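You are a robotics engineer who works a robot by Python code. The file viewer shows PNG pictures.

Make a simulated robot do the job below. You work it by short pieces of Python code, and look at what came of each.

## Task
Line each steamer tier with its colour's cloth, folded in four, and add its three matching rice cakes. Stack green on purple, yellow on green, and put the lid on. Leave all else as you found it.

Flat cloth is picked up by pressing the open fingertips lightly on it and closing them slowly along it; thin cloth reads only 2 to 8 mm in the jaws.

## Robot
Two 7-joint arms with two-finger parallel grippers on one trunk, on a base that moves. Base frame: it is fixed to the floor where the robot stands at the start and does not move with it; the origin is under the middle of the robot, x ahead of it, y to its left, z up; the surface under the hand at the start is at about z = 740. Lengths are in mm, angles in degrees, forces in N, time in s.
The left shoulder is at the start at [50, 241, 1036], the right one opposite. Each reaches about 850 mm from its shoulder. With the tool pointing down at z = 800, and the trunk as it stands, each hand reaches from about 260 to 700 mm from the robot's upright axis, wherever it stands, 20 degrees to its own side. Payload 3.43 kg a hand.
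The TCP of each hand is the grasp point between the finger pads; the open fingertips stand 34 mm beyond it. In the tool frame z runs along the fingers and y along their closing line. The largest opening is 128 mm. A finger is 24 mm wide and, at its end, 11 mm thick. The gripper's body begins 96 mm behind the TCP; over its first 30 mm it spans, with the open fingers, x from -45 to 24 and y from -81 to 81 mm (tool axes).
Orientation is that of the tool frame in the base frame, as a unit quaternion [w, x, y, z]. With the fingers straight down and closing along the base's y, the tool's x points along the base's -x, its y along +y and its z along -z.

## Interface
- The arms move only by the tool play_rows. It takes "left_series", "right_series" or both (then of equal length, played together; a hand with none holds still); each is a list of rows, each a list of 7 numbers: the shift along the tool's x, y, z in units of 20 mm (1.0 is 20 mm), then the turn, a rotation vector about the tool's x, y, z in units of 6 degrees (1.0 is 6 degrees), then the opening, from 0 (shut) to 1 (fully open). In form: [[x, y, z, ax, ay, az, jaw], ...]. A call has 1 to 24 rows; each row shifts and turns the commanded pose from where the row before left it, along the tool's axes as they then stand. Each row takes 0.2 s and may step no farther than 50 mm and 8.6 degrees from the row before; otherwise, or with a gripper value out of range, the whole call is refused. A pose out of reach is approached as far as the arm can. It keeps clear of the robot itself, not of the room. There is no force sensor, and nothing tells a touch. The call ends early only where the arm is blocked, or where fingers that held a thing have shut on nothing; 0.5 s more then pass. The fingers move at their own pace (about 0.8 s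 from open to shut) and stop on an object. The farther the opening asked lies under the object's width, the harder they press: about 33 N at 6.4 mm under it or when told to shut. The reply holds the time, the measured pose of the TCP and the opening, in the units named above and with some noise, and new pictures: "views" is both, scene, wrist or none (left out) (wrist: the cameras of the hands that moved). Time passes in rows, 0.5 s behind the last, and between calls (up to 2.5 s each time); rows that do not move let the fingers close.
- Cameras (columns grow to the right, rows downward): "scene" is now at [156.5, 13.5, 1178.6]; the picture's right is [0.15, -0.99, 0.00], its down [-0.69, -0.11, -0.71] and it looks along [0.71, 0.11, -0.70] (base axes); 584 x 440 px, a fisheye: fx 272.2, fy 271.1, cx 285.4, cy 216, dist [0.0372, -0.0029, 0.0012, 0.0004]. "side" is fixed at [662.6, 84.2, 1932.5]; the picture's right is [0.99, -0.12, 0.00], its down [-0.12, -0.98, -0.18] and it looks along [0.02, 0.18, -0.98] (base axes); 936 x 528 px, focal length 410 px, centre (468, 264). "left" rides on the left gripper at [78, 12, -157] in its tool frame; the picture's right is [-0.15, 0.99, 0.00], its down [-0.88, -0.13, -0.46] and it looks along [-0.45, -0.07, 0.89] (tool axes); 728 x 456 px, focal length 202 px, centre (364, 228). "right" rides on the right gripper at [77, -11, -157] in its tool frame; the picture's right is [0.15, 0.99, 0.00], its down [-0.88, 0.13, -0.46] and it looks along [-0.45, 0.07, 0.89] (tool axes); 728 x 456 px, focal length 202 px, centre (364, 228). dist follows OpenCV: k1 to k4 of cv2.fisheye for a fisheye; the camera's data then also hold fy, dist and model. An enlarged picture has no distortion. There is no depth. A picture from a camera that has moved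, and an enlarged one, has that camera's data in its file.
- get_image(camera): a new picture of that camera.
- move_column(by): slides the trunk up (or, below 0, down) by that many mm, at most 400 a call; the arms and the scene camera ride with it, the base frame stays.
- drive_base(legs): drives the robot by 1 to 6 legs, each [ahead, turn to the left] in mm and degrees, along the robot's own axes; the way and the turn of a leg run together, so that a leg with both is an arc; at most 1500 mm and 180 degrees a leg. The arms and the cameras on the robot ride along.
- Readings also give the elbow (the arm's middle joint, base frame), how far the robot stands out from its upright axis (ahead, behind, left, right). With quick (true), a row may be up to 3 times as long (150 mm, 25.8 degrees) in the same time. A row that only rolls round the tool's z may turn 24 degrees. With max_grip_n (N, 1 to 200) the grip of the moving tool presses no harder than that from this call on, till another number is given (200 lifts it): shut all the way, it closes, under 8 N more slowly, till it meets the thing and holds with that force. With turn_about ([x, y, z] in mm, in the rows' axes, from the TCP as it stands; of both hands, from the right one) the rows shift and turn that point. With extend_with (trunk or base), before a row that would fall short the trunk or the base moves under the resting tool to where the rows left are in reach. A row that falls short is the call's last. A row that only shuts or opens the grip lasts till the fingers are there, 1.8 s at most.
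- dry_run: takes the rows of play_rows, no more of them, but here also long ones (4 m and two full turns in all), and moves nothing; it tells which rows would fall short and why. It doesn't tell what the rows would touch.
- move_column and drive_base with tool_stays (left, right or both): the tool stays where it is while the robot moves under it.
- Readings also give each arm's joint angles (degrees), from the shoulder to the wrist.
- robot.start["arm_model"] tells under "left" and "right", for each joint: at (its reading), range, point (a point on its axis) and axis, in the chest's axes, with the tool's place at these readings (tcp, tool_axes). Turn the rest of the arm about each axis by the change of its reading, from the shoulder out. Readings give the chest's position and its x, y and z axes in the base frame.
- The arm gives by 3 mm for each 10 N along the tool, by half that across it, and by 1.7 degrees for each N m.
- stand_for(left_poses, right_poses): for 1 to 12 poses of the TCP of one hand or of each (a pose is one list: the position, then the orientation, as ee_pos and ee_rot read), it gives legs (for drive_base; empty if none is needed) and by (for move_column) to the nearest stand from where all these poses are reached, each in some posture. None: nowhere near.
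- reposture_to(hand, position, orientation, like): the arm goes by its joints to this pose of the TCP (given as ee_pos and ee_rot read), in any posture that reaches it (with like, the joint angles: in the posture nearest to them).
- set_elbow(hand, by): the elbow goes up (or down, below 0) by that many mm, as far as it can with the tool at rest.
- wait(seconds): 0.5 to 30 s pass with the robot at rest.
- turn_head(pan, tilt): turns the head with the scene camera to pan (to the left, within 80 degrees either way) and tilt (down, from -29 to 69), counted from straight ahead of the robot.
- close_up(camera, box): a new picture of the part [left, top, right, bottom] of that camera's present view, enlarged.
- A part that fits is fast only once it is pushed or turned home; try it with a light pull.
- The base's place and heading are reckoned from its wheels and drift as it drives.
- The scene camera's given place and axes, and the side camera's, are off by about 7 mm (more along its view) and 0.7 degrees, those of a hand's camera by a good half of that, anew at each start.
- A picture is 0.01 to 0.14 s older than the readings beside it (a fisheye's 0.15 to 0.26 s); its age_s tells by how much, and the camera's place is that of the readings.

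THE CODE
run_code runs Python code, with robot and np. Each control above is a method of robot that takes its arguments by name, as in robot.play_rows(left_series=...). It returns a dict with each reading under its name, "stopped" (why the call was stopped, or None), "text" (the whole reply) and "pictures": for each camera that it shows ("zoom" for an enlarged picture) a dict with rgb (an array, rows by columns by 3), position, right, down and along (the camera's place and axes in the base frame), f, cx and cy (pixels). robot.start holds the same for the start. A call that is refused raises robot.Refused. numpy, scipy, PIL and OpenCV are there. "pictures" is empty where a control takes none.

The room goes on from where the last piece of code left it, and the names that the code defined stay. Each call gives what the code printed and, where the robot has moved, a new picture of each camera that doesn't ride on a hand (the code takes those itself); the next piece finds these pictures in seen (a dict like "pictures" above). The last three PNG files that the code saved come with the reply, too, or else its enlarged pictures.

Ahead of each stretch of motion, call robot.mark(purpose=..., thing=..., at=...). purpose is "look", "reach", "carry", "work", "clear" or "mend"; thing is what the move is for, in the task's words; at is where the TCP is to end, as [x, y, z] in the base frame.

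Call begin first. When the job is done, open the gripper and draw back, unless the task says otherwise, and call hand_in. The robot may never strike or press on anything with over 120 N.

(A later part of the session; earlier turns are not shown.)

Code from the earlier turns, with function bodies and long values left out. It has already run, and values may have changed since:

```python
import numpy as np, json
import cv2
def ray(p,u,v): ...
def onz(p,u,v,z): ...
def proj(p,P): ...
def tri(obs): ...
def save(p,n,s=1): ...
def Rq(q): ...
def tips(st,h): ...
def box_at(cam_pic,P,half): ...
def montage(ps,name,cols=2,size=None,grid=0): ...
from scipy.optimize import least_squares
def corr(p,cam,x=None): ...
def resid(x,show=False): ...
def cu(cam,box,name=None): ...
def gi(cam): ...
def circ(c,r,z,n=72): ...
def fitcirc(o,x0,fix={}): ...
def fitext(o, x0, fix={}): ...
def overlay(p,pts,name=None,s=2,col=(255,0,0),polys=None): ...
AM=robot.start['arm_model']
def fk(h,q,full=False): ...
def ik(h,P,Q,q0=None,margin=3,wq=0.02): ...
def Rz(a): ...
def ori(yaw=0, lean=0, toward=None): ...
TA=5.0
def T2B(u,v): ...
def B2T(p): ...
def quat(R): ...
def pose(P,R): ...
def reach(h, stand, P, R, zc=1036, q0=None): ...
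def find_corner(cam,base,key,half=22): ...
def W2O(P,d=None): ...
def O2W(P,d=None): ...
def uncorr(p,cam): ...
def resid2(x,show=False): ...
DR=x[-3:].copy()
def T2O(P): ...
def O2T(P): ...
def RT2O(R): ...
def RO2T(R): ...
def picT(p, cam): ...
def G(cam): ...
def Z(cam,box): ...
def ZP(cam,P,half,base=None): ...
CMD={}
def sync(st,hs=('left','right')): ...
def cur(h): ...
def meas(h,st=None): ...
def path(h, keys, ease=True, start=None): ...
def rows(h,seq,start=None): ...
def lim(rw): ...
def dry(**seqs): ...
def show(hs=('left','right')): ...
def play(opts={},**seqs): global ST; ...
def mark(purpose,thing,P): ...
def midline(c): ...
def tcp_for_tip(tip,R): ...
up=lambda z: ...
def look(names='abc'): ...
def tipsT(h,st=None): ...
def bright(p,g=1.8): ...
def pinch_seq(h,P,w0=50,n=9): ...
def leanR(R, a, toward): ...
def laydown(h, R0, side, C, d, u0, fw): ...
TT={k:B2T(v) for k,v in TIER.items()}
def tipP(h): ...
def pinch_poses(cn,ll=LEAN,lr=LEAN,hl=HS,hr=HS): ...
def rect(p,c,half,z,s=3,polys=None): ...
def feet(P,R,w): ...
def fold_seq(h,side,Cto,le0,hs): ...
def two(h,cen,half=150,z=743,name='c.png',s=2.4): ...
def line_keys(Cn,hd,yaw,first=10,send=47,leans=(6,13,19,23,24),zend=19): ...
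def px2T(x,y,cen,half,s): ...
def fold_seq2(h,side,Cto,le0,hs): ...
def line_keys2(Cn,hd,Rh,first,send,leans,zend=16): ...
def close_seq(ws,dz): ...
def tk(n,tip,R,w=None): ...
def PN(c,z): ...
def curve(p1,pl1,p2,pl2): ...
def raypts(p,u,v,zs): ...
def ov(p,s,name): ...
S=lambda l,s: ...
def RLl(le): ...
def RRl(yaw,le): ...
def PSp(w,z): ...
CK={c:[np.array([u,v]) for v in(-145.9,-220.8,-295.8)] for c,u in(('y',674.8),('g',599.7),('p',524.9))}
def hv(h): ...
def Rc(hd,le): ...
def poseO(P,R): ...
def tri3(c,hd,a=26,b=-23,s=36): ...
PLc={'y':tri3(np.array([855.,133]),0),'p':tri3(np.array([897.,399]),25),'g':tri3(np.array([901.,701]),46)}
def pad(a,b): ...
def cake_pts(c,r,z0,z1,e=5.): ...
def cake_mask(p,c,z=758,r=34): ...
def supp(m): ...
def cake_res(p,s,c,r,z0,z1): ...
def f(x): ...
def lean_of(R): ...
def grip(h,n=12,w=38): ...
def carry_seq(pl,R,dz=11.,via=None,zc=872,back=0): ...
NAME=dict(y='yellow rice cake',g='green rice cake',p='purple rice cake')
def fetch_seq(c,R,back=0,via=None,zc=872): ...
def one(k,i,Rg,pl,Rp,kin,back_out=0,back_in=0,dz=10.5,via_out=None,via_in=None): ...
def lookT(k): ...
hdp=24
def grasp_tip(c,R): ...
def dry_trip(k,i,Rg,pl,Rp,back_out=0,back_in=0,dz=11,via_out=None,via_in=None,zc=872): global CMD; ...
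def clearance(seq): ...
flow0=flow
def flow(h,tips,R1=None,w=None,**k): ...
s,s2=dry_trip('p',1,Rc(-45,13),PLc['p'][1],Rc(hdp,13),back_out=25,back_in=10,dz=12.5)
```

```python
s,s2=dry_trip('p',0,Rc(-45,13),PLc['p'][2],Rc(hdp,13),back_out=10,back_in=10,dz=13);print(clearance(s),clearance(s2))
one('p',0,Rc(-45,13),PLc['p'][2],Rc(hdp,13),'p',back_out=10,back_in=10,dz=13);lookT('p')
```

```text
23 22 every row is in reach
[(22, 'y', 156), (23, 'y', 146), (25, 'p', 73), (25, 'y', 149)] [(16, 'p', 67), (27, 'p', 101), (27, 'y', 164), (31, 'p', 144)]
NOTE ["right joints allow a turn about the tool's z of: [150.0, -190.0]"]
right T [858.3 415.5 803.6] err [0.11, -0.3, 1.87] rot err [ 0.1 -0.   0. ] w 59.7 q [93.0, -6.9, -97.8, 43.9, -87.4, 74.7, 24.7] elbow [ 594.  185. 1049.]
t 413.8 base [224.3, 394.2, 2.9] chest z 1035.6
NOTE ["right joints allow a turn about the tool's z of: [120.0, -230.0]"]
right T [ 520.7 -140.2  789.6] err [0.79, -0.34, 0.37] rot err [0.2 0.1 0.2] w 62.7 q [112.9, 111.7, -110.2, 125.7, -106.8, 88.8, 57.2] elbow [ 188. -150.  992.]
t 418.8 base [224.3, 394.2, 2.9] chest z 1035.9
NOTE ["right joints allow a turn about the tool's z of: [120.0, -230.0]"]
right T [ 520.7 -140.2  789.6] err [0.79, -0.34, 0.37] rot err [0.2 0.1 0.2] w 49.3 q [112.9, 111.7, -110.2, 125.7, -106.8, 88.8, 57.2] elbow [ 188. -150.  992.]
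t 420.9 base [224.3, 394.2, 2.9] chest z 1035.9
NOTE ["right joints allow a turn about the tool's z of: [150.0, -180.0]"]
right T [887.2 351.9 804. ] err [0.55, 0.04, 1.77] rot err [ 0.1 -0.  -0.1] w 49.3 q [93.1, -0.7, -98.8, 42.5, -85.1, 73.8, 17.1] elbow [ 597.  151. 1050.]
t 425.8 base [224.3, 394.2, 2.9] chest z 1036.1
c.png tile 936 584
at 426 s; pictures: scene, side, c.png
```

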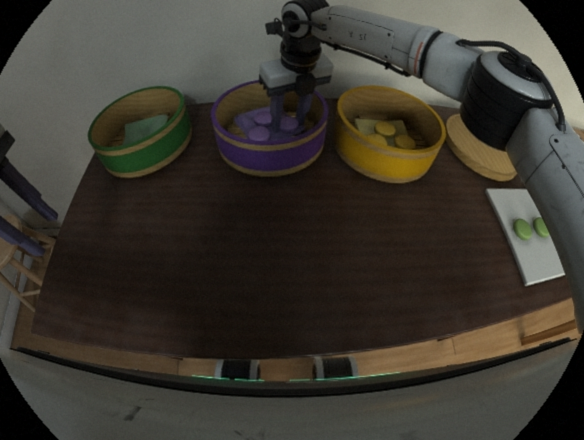

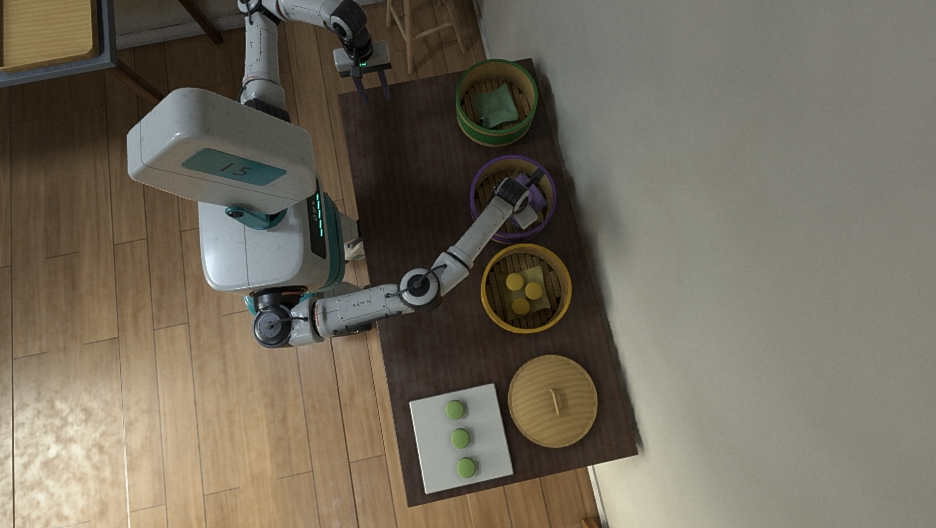

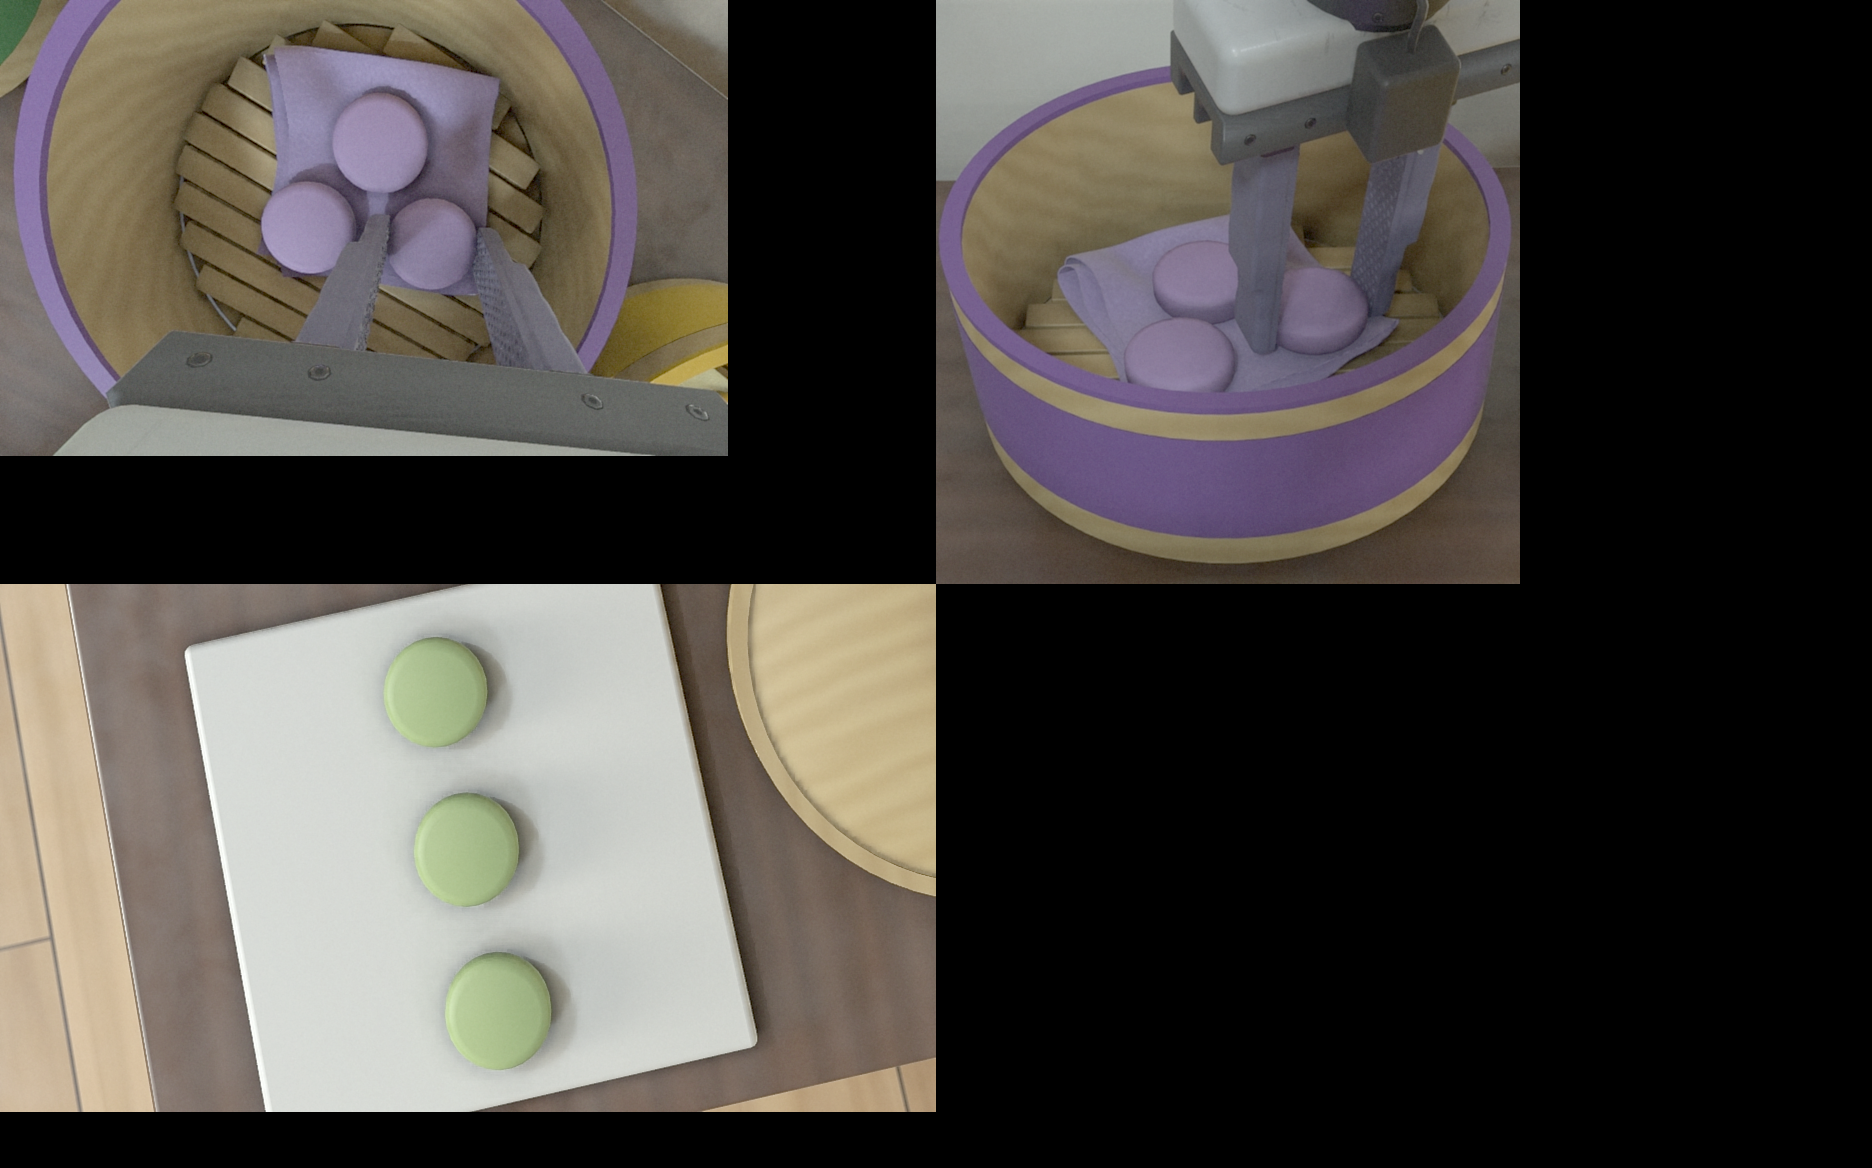

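```python
a=ZP('side',[340,383,740],95)
c0=np.array([248.2,383.5])
pl=[circ(c0,r,0) for r in (150,179)]
i1=rect(a,[340,383],230,740,2,pl);i2=rect(a,[340,383],230,830,2,pl)
b=G('scene');i3=rect(b,[340,383],230,740,2,pl)
montage([i1,i2],'c.png')
```

```text
c.png tile 920 920
at 426 s; pictures: c.png
```

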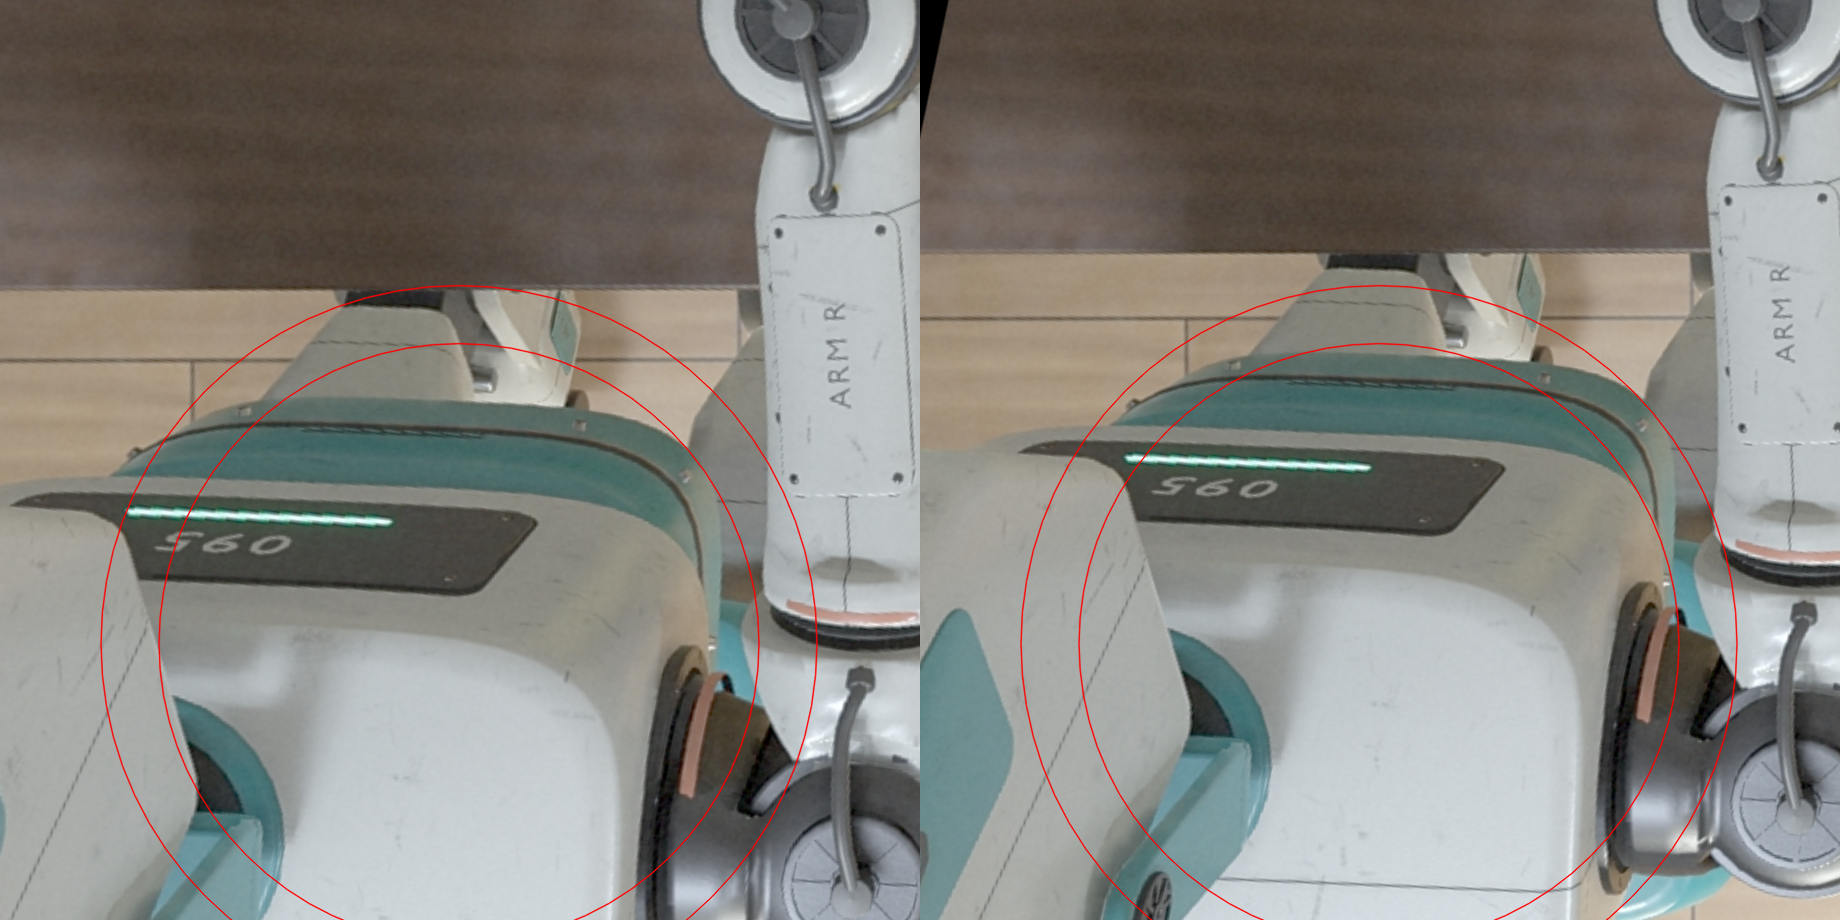

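```python
for hh in (32,36):
    st=(248,383,hh);sh=np.array(st[:2])+Rz(st[2])[:2,:2]@[50,-241];print('stand',st,'shoulder',sh.round())
    for nm,p in(('far',[914,722]),('nl',[866,715]),('nr',[915,665])):
        for le in range(10,36,2):
            R=Rc(46,le);a=reach('right',st,tcp_for_tip([*p,770],R),R,q0=[90,0,-90,50,-90,70,30])
            if a[2]<588: print(nm,le,a);break
    for i in (1,2):
        for hd in(-70,-90,-110):
            R=Rc(hd,20);print('g',i,hd,reach('right',st,tcp_for_tip([*CK['g'][i],758],R),R,q0=[90,110,-90,90,-90,80,40]))
```

```text
stand (248, 383, 32) shoulder [418. 205.]
far 30 (array([  86.,    7.,  -87.,   43., -107.,   61.,   25.]), np.float64(0.0), 582)
nl 20 (array([ 89.,   3., -91.,  40., -98.,  70.,  25.]), np.float64(0.0), 587)
nr 20 (array([ 89.,  10., -91.,  41., -96.,  70.,  18.]), np.float64(0.0), 585)
g 1 -70 (array([  19.,  144., -101.,  113.,  -59.,   15.,   57.]), np.float64(0.1), 368)
g 1 -90 (array([ -12.,  140.,  -93.,  111., -161.,  -13., -166.]), np.float64(0.0), 377)
g 1 -110 (array([ -25.,  139.,  -88.,  106., -161.,  -21., -141.]), np.float64(0.0), 398)
g 2 -70 (array([  52.,  144., -104.,   96.,  -77.,   40.,   53.]), np.float64(0.0), 438)
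g 2 -90 (array([  -8.,  131., -100.,   94., -161.,  -22., -169.]), np.float64(0.8), 444)
g 2 -110 (array([ -21.,  129.,  -95.,   89., -161.,  -29., -144.]), np.float64(0.0), 463)
stand (248, 383, 36) shoulder [430. 217.]
far 26 (array([  87.,   11.,  -89.,   44., -103.,   65.,   25.]), np.float64(0.0), 581)
nl 16 (array([ 90.,   6., -92.,  40., -95.,  74.,  24.]), np.float64(0.0), 587)
nr 16 (array([ 90.,  14., -92.,  41., -93.,  73.,  18.]), np.float64(0.0), 586)
g 1 -70 (array([  17.,  144., -109.,  112.,  -34.,   11.,   32.]), np.float64(0.1), 375)
g 1 -90 (array([  -6.,  138., -102.,  110., -161.,  -13., -169.]), np.float64(0.0), 382)
g 1 -110 (array([ -19.,  136.,  -96.,  105., -161.,  -21., -143.]), np.float64(0.0), 402)
g 2 -70 (array([  42.,  144., -112.,   94.,  -58.,   29.,   41.]), np.float64(0.0), 445)
g 2 -90 (array([  54.,  144., -105.,   92.,  -80.,   48.,   75.]), np.float64(0.0), 451)
g 2 -110 (array([ -13.,  127., -105.,   87., -161.,  -30., -146.]), np.float64(0.0), 469)
at 426 s; pictures: none, as the robot has not moved
```

```python
PLc['g']=[np.array([926.,730]),np.array([868.,719]),np.array([918.,671])]
Rg0=Rc(-60,31)
rel,s=fetch_seq(CK['g'][0],Rg0,10)
r=dry(right=s);print(clearance(s))
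if 'every row is in reach' in r['text']:
    mark('clear','purple rice cake',cur('right')[0]);assert play(right=rel)
    mark('reach',NAME['g'],s[-1][0]);assert play(right=s)
    print(grip('right'))
    c=ZP('right',tipP('right'),70);a=ZP('scene',tipP('right'),25)
    montage([bright(c),bright(a)],'c.png')
```

```text
right 21 rows, max step (np.float64(45.1), np.float64(7.6))
every row is in reach
[(18, 'p', 75), (22, 'y', 134), (24, 'y', 104), (25, 'y', 87)]
NOTE ["right joints allow a turn about the tool's z of: [150.0, -180.0]"]
right T [887.1 351.8 803.8] err [0.44, -0.05, 1.57] rot err [ 0.1 -0.  -0.1] w 60.2 q [93.1, -0.7, -98.8, 42.6, -85.2, 73.8, 17.1] elbow [ 597.  151. 1050.]
t 426.5 base [224.3, 394.2, 2.9] chest z 1036.1
NOTE ["right joints allow a turn about the tool's z of: [80.0, -260.0]"]
right T [ 593.7 -135.2  789.3] err [0.92, -1.13, 0.58] rot err [ 0.2  0.1 -0.1] w 63.2 q [107.0, 94.9, -115.6, 128.1, -127.4, 85.6, 94.3] elbow [ 268. -169. 1025.]
t 431.0 base [224.3, 394.2, 2.9] chest z 1036.1
NOTE ["right joints allow a turn about the tool's z of: [80.0, -260.0]"]
right T [ 593.6 -134.4  789.5] err [0.89, -0.33, 0.78] rot err [0.3 0.  0.1] w 49.4 q [107.0, 94.8, -115.6, 128.2, -127.4, 85.7, 94.4] elbow [ 268. -169. 1025.]
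t 432.9 base [224.3, 394.2, 2.9] chest z 1036.1
49.4
c.png tile 728 584
at 433 s; pictures: scene, side, c.png
```

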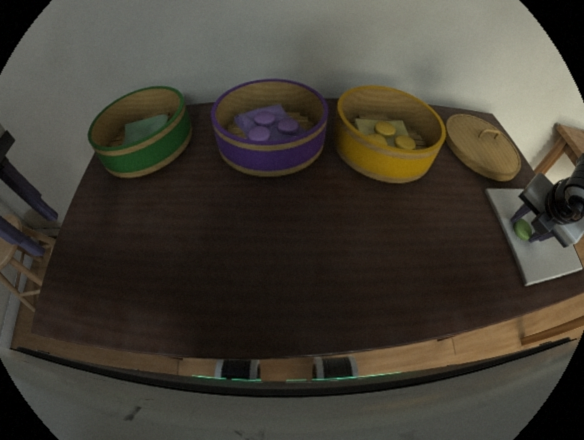

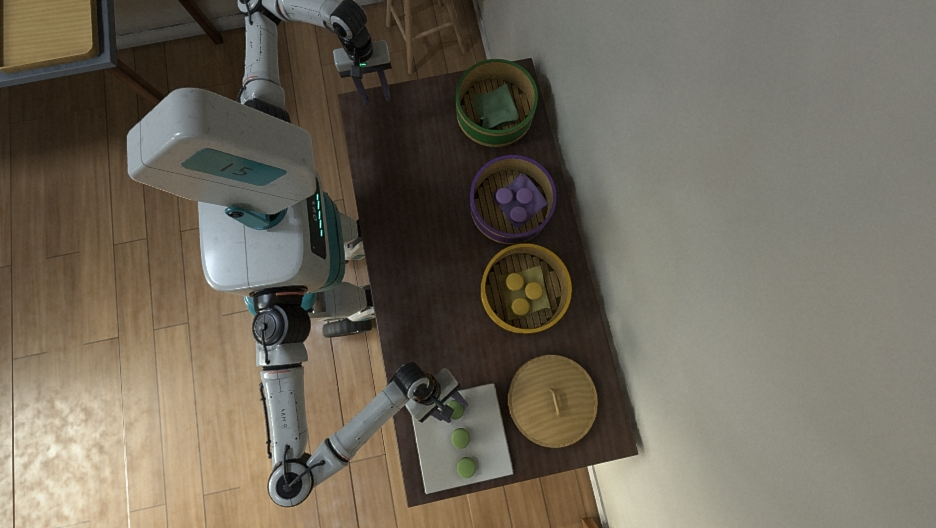

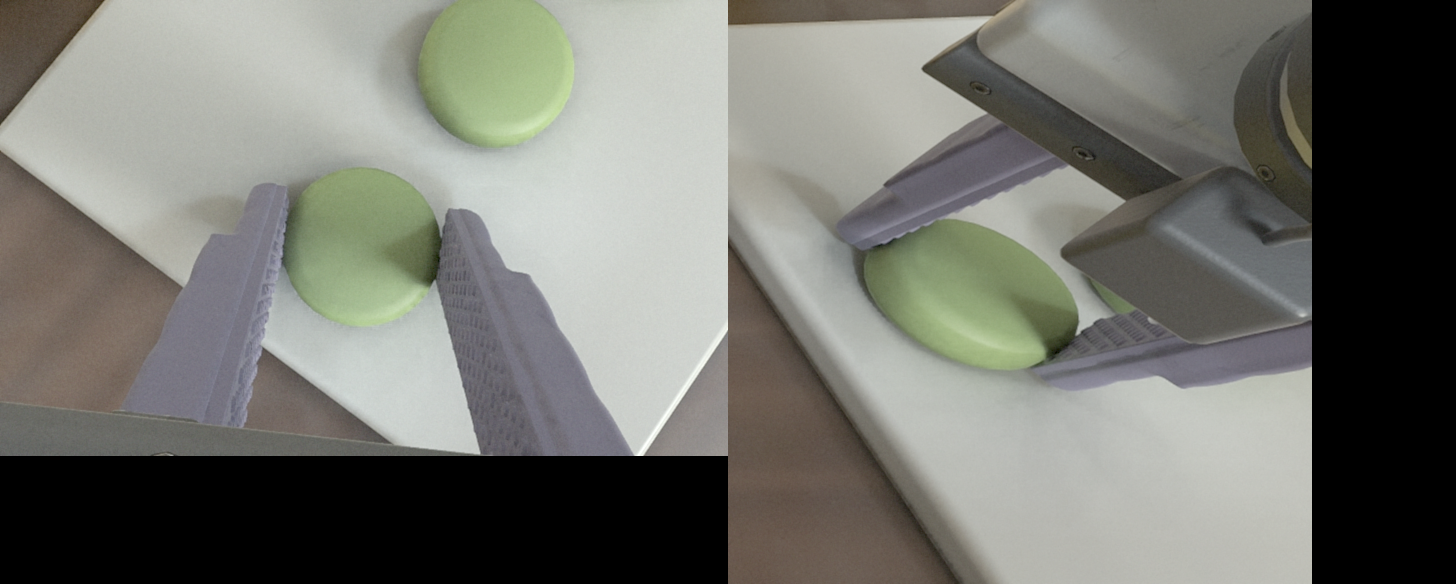

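```python
from scipy.ndimage import map_coordinates,gaussian_filter1d
def rim_edges(p,c,z,Ro=120.5,Ri=111.5,win=5,lim_=.35,inner=True):
    lab=cv2.cvtColor(cv2.GaussianBlur(bright(p),(0,0),1.),cv2.COLOR_RGB2LAB).astype(float);H,W=lab.shape[:2];out=[]
    for th in np.radians(np.arange(0,360,4)):
        d=np.array([np.cos(th),np.sin(th)])
        for R_,sg in((Ro,1),(Ri,-1))[:2 if inner else 1]:
            if sg*(np.array(c)+d*R_-p['position'][:2])@d<lim_*abs(p['position'][2]-z)*.15: continue
            rr=R_+np.arange(-win,win+.01,.2);uv=proj(p,np.c_[c[0]+rr*d[0],c[1]+rr*d[1],np.full(len(rr),z)])-.5
            if uv.min()<2 or uv[:,0].max()>W-3 or uv[:,1].max()>H-3: continue
            pr=np.stack([map_coordinates(lab[...,k],[uv[:,1],uv[:,0]],order=1) for k in range(3)],1)*[.6,1,1]
            g=np.linalg.norm(gaussian_filter1d(pr,2,axis=0,order=1),axis=1);j=g.argmax()
            if 2<j<len(rr)-3 and np.linalg.norm(pr[min(j+8,len(rr)-1)]-pr[max(j-8,0)])>7: out.append((*(uv[j]+.5),sg))
    return np.array(out)
def rim_fit(ps,c,z,freez=False,freeR=False,Ro=120.5,Ri=111.5,win=5,inner=True):
    x=np.array([*c,z,0.])
    for wn in(win,3):
        E=[(p,rim_edges(p,x[:2],x[2],Ro+x[3],Ri+x[3],wn,inner=inner)) for p in ps]
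        RAY=[(np.array([ray(p,u,v)[1] for u,v,_ in e]),p['position'],e[:,2]) for p,e in E if len(e)]
        idx=[0,1]+([2] if freez else [])+([3] if freeR else [])
        def f(y):
            q=x.copy();q[idx]=y
            return np.concatenate([np.linalg.norm((o+D*((q[2]-o[2])/D[:,2])[:,None])[:,:2]-q[:2],axis=1)-np.where(s>0,Ro,Ri)-q[3] for D,o,s in RAY])
        s=least_squares(f,x[idx],loss='cauchy',f_scale=.5);x[idx]=s.x
    return x,round(float(np.median(np.abs(s.fun))),2),len(s.fun)
REF={}
for k in 'ypg':
    a=ZP('side',[*TT[k],810],56);b=ZP('scene',[*TT[k],810],68)
    ra,rb=rim_fit([a],TT[k],832.5),rim_fit([b],TT[k],832.5);REF[k]=rb[0][:2]
    print(k,TT[k],'side',ra,'scene',rb,'both',rim_fit([a,b],TT[k],832.5,True,True))
```

```text
y [854.9 132.6] side (array([855.5, 133.2, 832.5,   0. ]), 0.29, 72) scene (array([855.8, 132.9, 832.5,   0. ]), 0.39, 88) both (array([855.5, 133. , 832. ,   0.2]), 0.26, 159)
p [878.5 392.2] side (array([879. , 393.8, 832.5,   0. ]), 0.38, 82) scene (array([878.6, 392.8, 832.5,   0. ]), 0.4, 88) both (array([879.1, 393.1, 832.4,  -0.2]), 0.4, 170)
g [900.9 702.5] side (array([900.8, 704.9, 832.5,   0. ]), 0.31, 86) scene (array([900.7, 703. , 832.5,   0. ]), 0.37, 89) both (array([901.6, 704.1, 831.9,  -0.2]), 0.53, 175)
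at 433 s; pictures: 875_zoom.png, 877_zoom.png, 879_zoom.png
```

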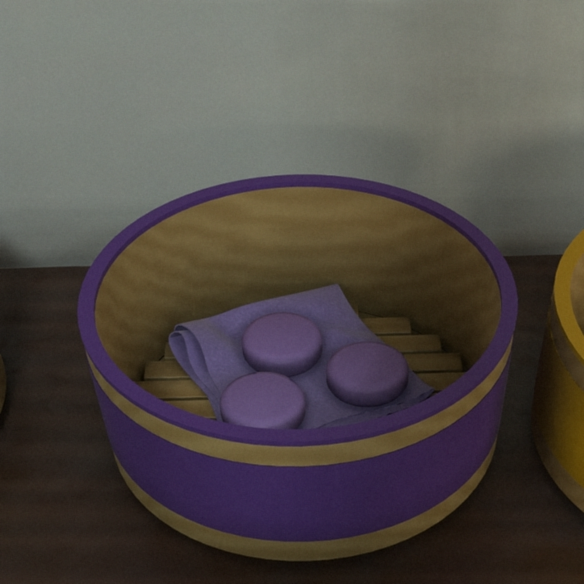

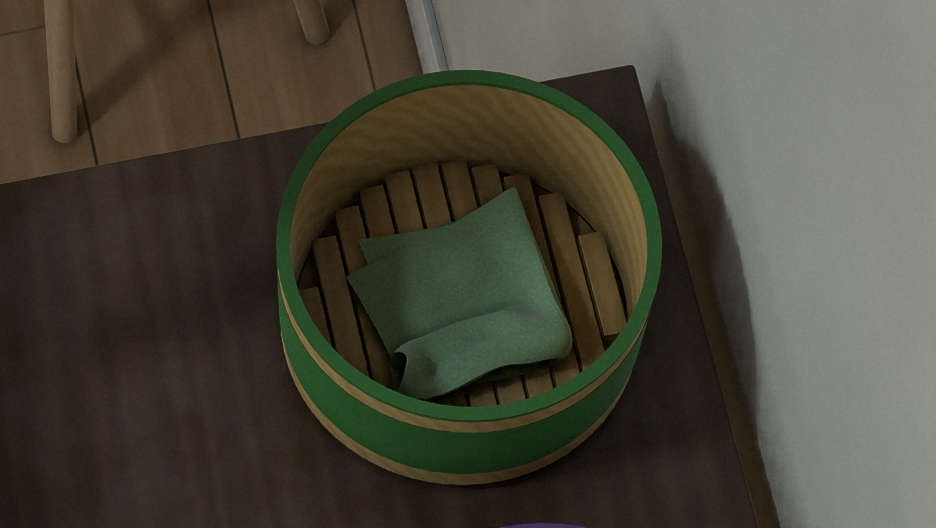

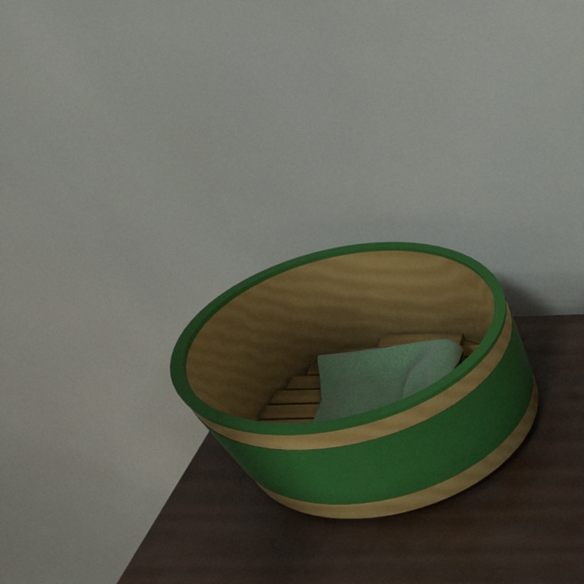

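```python
TT.update(y=np.array([855.5,133.]),p=np.array([878.8,393.2]),g=np.array([900.9,703.8]))
t0=tipP('right')
s=flow('right',[t0+[10,25,115],[700,50,878]],Rc(-8,31),rad=60,v1=5)
r=dry(right=s)
mark('carry',NAME['g'],tcp_for_tip([*PLc['g'][0],773],Rc(46,31)))
if 'every row is in reach' in r['text']:
    assert play(right=s)
    ST=robot.drive_base(legs=[[0,36]]);print(ST['text']);sync(ST)
```

```text
right 11 rows, max step (np.float64(42.1), np.float64(7.2))
every row is in reach
NOTE ["right joints allow a turn about the tool's z of: [110.0, -230.0]"]
right T [683.8  52.5 908.3] err [1.16, 0.09, 1.16] rot err [ 0.1 -0.   0.2] w 49.4 q [119.3, 74.4, -105.6, 129.7, -103.0, 79.4, 61.7] elbow [ 366. -156. 1080.]
t 435.6 base [224.3, 394.2, 2.9] chest z 1035.1
time_s: 441.8
left_ee_pos: [263.2, 862.8, 913.9]
left_ee_rot: [0.018, 0.894, -0.446, 0.038]
left_grip_width: 48.3
left_joint angles: [125.2, 89.4, -100.5, 127.3, -70.6, 105.8, -46.0]
left_elbow: [-31.0, 888.0, 1045.0]
right_ee_pos: [771.6, 392.0, 908.2]
right_ee_rot: [-0.069, 0.933, 0.242, 0.258]
right_grip_width: 49.4
right_joint angles: [119.3, 74.6, -105.6, 129.8, -103.0, 79.4, 61.6]
right_elbow: [643.0, 34.0, 1080.0]
trunk travel left (down, up): [-206.0, 195.0]
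robot x, y, heading: [222.0, 394.9, 34.5]
stands out: [480.0, 280.0, 610.0, 600.0]
chest position: [223.2, 394.6, 1035.1]
chest axes: [[0.8232, 0.5677, 0.0], [-0.5677, 0.8232, 0.0], [0.0, 0.0, 1.0]]
head pan, tilt: [0.1, 58.0]
stopped in leg 1: the robot was blocked (the scanner: something stands in the base's way); the commanded pose is now the measured one
at 442 s; pictures: scene, side
```

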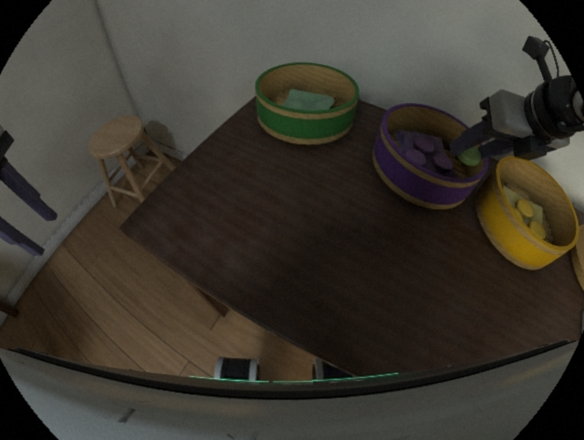

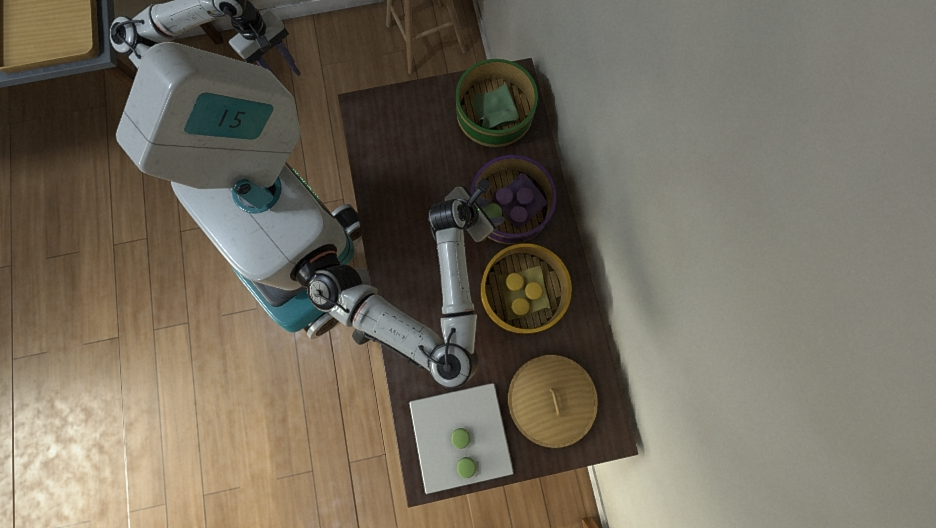

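```python
def register(obs):
    # obs: (where a landmark is seen under the present DR, where it truly is), both in T
    global DR
    O=np.array([T2O([*a,800]) for a,b in obs]);Wd=np.array([np.array([*b,800])@Rz(TA).T for a,b in obs])
    s=least_squares(lambda d:(W2O(Wd,d)-O)[:,:2].ravel(),np.array(DR,float));DR=s.x;print('DR',np.round(DR,2).tolist(),'res',s.fun.round(1))
obs=[];ims=[]
for k in 'gpy':
    b=ZP('scene',[*TT[k],810],68);r=rim_fit([b],TT[k],832.5,win=14);r=rim_fit([b],r[0][:2],832.5);print(k,r);obs.append((r[0][:2],REF[k]))
    ims.append(overlay(b,None,s=1,polys=[circ(r[0],120.5,832.5),circ(r[0],111.5,832.5)]))
d=G('right');r=rim_fit([d],obs[1][0],832.5);print('wrist p',r)
ims.append(overlay(d,None,s=1,polys=[circ(r[0],120.5,832.5),circ(r[0],111.5,832.5)]))
montage(ims,'c.png')
a=ZP('side',[400,300,740],70);save(bright(a),'d.png',1.5)
```

```text
g (array([901.9, 696.4, 832.5,   0. ]), 0.5, 90)
p (array([878.9, 387. , 832.5,   0. ]), 0.47, 79)
y (array([853.2, 127. , 832.5,   0. ]), 0.43, 87)
wrist p (array([877.2, 387. , 832.5,   0. ]), 0.3, 73)
c.png tile 728 584
at 442 s; pictures: c.png, d.png
```

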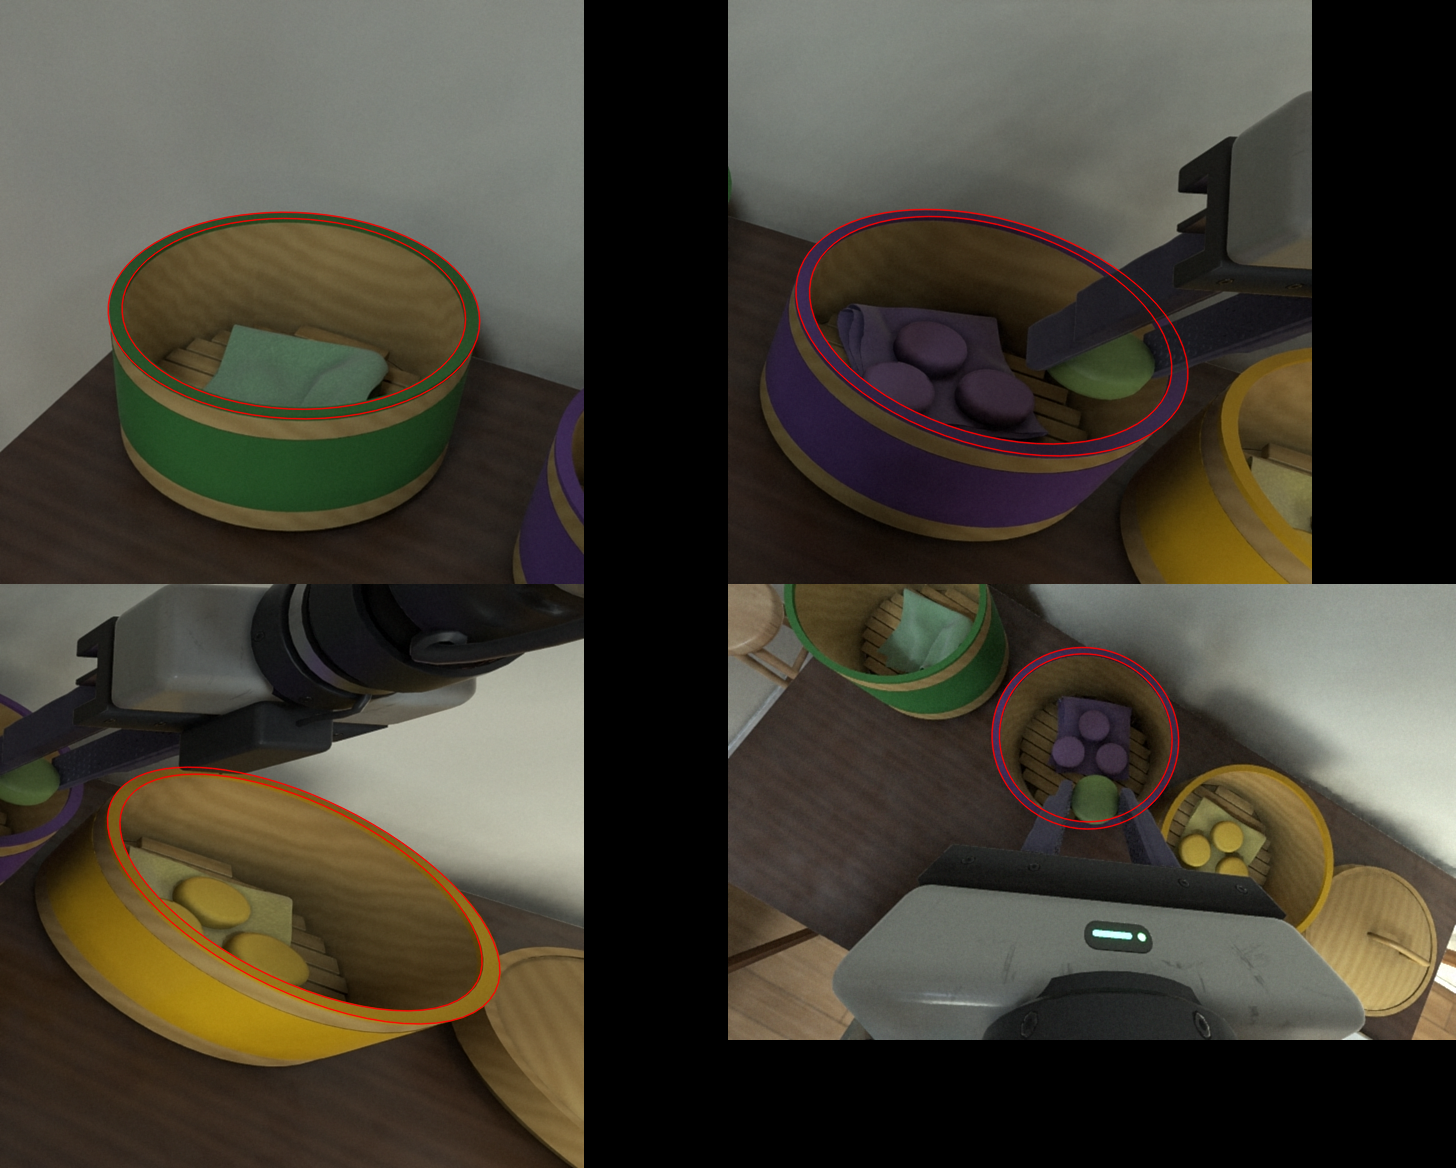

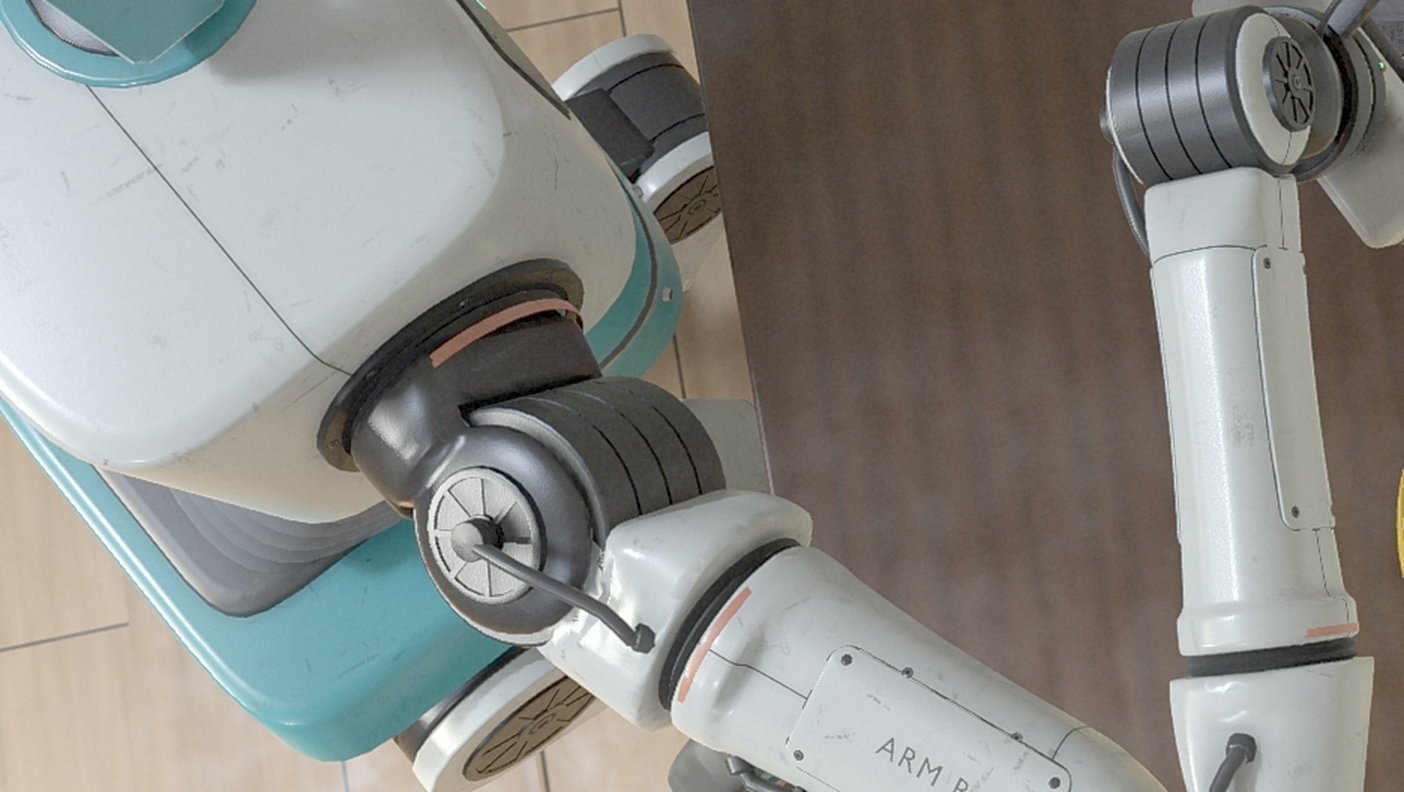

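```python
import inspect
register(obs)
print(cur('right'),meas('right'),tipP('right'))
print(ST['text'])
ps=G('scene');pw=G('right');pd=G('side')
save(ps['rgb'],'a.png');save(pw['rgb'],'b.png');save(pd['rgb'],'c.png')
```

```text
DR [10.11, -11.54, -0.12] res [ 0.3  0.4 -0.7 -0.4  0.4 -0. ]
(array([793.8, 336.7, 908.2]), array([[ 0.8,  0.4,  0.5],
       [ 0.4, -0.9,  0.2],
       [ 0.5, -0. , -0.9]]), np.float64(38.0)) (array([793.8, 336.7, 908.2]), array([[ 0.8,  0.4,  0.5],
       [ 0.4, -0.9,  0.2],
       [ 0.5, -0. , -0.9]]), 49.4) [809.7 344.  879. ]
time_s: 441.8
left_ee_pos: [263.2, 862.8, 913.9]
left_ee_rot: [0.018, 0.894, -0.446, 0.038]
left_grip_width: 48.3
left_joint angles: [125.2, 89.4, -100.5, 127.3, -70.6, 105.8, -46.0]
left_elbow: [-31.0, 888.0, 1045.0]
right_ee_pos: [771.6, 392.0, 908.2]
right_ee_rot: [-0.069, 0.933, 0.242, 0.258]
right_grip_width: 49.4
right_joint angles: [119.3, 74.6, -105.6, 129.8, -103.0, 79.4, 61.6]
right_elbow: [643.0, 34.0, 1080.0]
trunk travel left (down, up): [-206.0, 195.0]
robot x, y, heading: [222.0, 394.9, 34.5]
stands out: [480.0, 280.0, 610.0, 600.0]
chest position: [223.2, 394.6, 1035.1]
chest axes: [[0.8232, 0.5677, 0.0], [-0.5677, 0.8232, 0.0], [0.0, 0.0, 1.0]]
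head pan, tilt: [0.1, 58.0]
stopped in leg 1: the robot was blocked (the scanner: something stands in the base's way); the commanded pose is now the measured one
at 442 s; pictures: a.png, b.png, c.png
```

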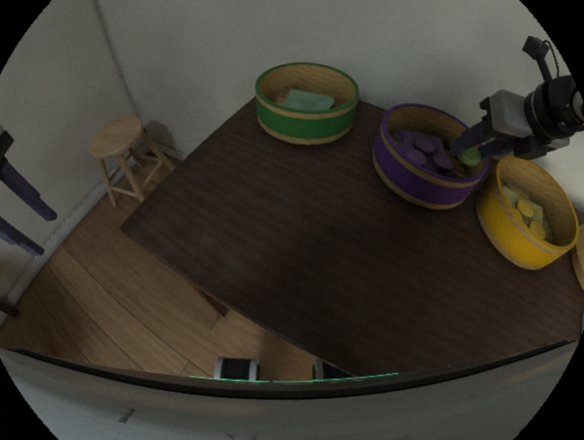

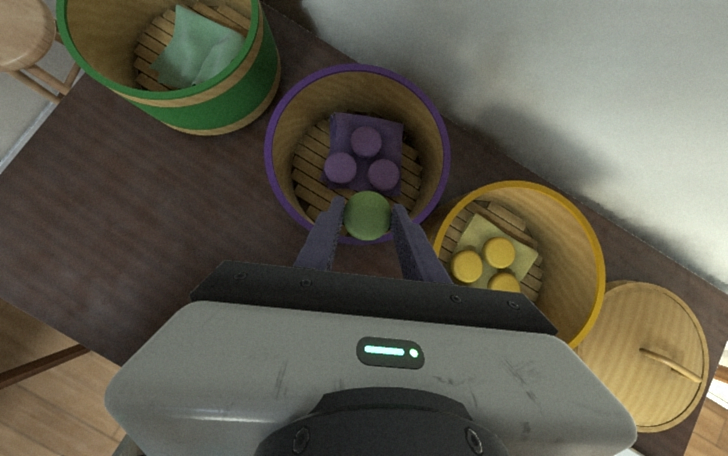

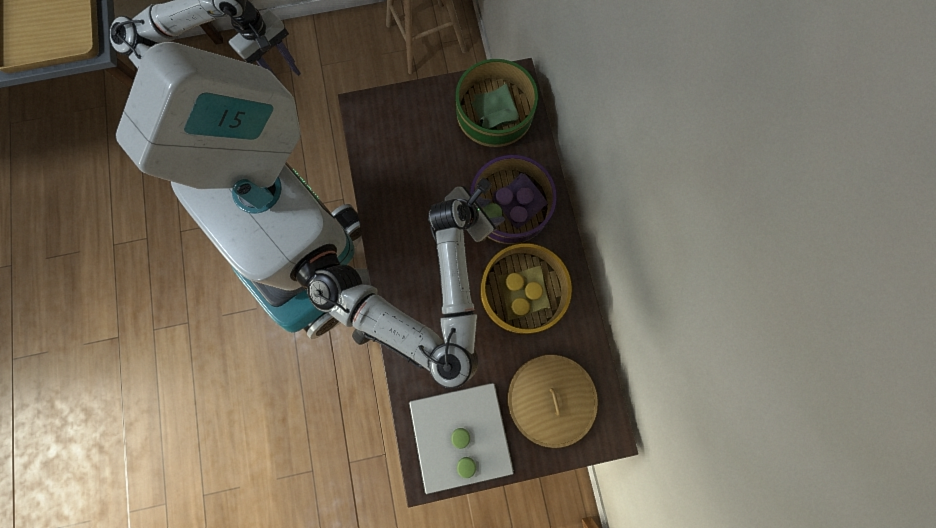

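```python
cp=O2T(ST['chest position']);ax=RO2T(np.array(ST['chest axes']).T)
STAND=(cp[0],cp[1],float(np.degrees(np.arctan2(ax[1,0],ax[0,0]))));print(STAND)
SH=np.array([*STAND[:2],1035])+Rz(STAND[2])@np.array(AM['right']['point'][1]);print(SH)
qn=ST['right_joint angles']
for pl in [(926,730),(918,722),(914,722),(868,719),(918,671)]:
    for le in (22,26,31,34):
        R=Rc(46,le);t=grasp_tip(np.array(pl,float),R)+up(12.5);print(pl,le,reach('right',STAND,tcp_for_tip(t,R),R,1035,qn))
zs=ZP('side',[*TT['g'],765],40);zw=ZP('right',[*TT['g'],765],70)
pol=[circ(np.array(c,float),25.5,765) for c in PLc['g']]
a=rect(zs,TT['g'],130,765,3,pol);b=rect(zw,TT['g'],130,765,3,pol)
montage([a,b],'c.png')
```

```text
(np.float64(247.65171605184798), np.float64(386.00603004963745), 29.707907083920478)
[ 410.6  201.4 1035. ]
(926, 730) 22 (array([ 88., -12., -89.,   8., -93.,  62.,   4.]), np.float64(21.4), 643)
(926, 730) 26 (array([ 88., -12., -90.,   8., -92.,  60.,   4.]), np.float64(10.5), 626)
(926, 730) 31 (array([ 88.,  -6., -94.,  21., -93.,  56.,  12.]), np.float64(0.1), 607)
(926, 730) 34 (array([ 87.,   0., -94.,  33., -99.,  53.,  21.]), np.float64(0.0), 596)
(918, 722) 22 (array([ 88., -12., -89.,   8., -93.,  64.,   4.]), np.float64(13.5), 631)
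(918, 722) 26 (array([ 88., -12., -93.,   8., -90.,  61.,   4.]), np.float64(2.6), 615)
(918, 722) 31 (array([ 88.,   0., -95.,  33., -97.,  56.,  20.]), np.float64(0.0), 596)
(918, 722) 34 (array([  87.,    4.,  -93.,   41., -103.,   54.,   26.]), np.float64(0.0), 585)
(914, 722) 22 (array([ 88., -12., -90.,   8., -92.,  64.,   4.]), np.float64(11.6), 628)
(914, 722) 26 (array([ 88., -12., -93.,   9., -90.,  62.,   5.]), np.float64(0.7), 612)
(914, 722) 31 (array([ 88.,   1., -95.,  36., -98.,  57.,  22.]), np.float64(0.0), 593)
(914, 722) 34 (array([  87.,    5.,  -93.,   43., -104.,   55.,   27.]), np.float64(0.0), 582)
(868, 719) 22 (array([ 90.,  -3., -96.,  34., -93.,  66.,  22.]), np.float64(0.0), 595)
(868, 719) 26 (array([ 90.,   3., -95.,  45., -99.,  63.,  29.]), np.float64(0.0), 579)
(868, 719) 31 (array([  87.,    8.,  -92.,   55., -109.,   61.,   36.]), np.float64(0.0), 560)
(868, 719) 34 (array([  85.,   10.,  -88.,   60., -115.,   60.,   39.]), np.float64(0.0), 549)
(918, 671) 22 (array([ 90.,   4., -95.,  33., -91.,  66.,  14.]), np.float64(0.0), 596)
(918, 671) 26 (array([ 90.,   9., -95.,  45., -95.,  62.,  21.]), np.float64(0.0), 580)
(918, 671) 31 (array([  88.,   14.,  -93.,   55., -104.,   58.,   28.]), np.float64(0.0), 561)
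(918, 671) 34 (array([  86.,   17.,  -90.,   59., -110.,   57.,   32.]), np.float64(0.0), 550)
c.png tile 780 780
at 442 s; pictures: c.png
```

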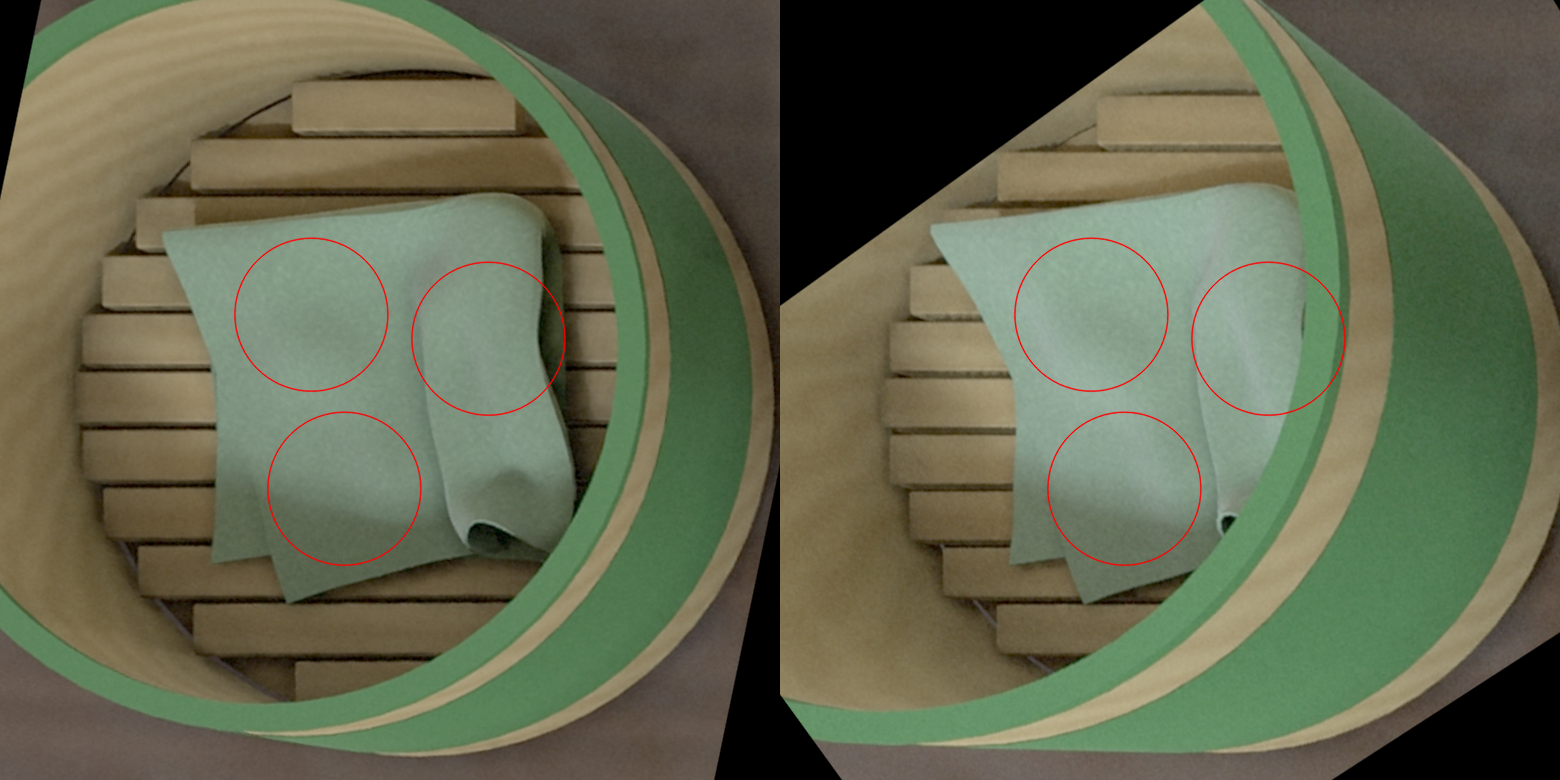

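```python
PLc['g']=[np.array([923.,727]),np.array([866.,717]),np.array([917.,669])]
Rp=Rc(46,32.5);t1=grasp_tip(PLc['g'][0],Rp)+up(12.5)
print(reach('right',STAND,tcp_for_tip(t1,Rp),Rp,1035,qn))
ta=t1+up(876-t1[2])-np.array([*hv(46)[:2],0])*25
print(reach('right',STAND,tcp_for_tip(ta,Rp),Rp,1035,qn))
s=flow('right',[ta,t1],Rp,rad=60,v1=2.5,rot=(.08,.7))
print(len(s),clearance(s))
r=dry(right=s)
```

```text
(array([ 88.,  -0., -95.,  32., -98.,  55.,  20.]), np.float64(0.0), 598)
(array([ 99.,   7., -94.,  47., -96.,  64.,  26.]), np.float64(0.0), 576)
16 [(36, 'g', 67), (36, 'g', 111), (37, 'g', 155), (37, 'p', 119)]
right 16 rows, max step (np.float64(44.0), np.float64(2.7))
every row is in reach
at 442 s; pictures: scene, side
```

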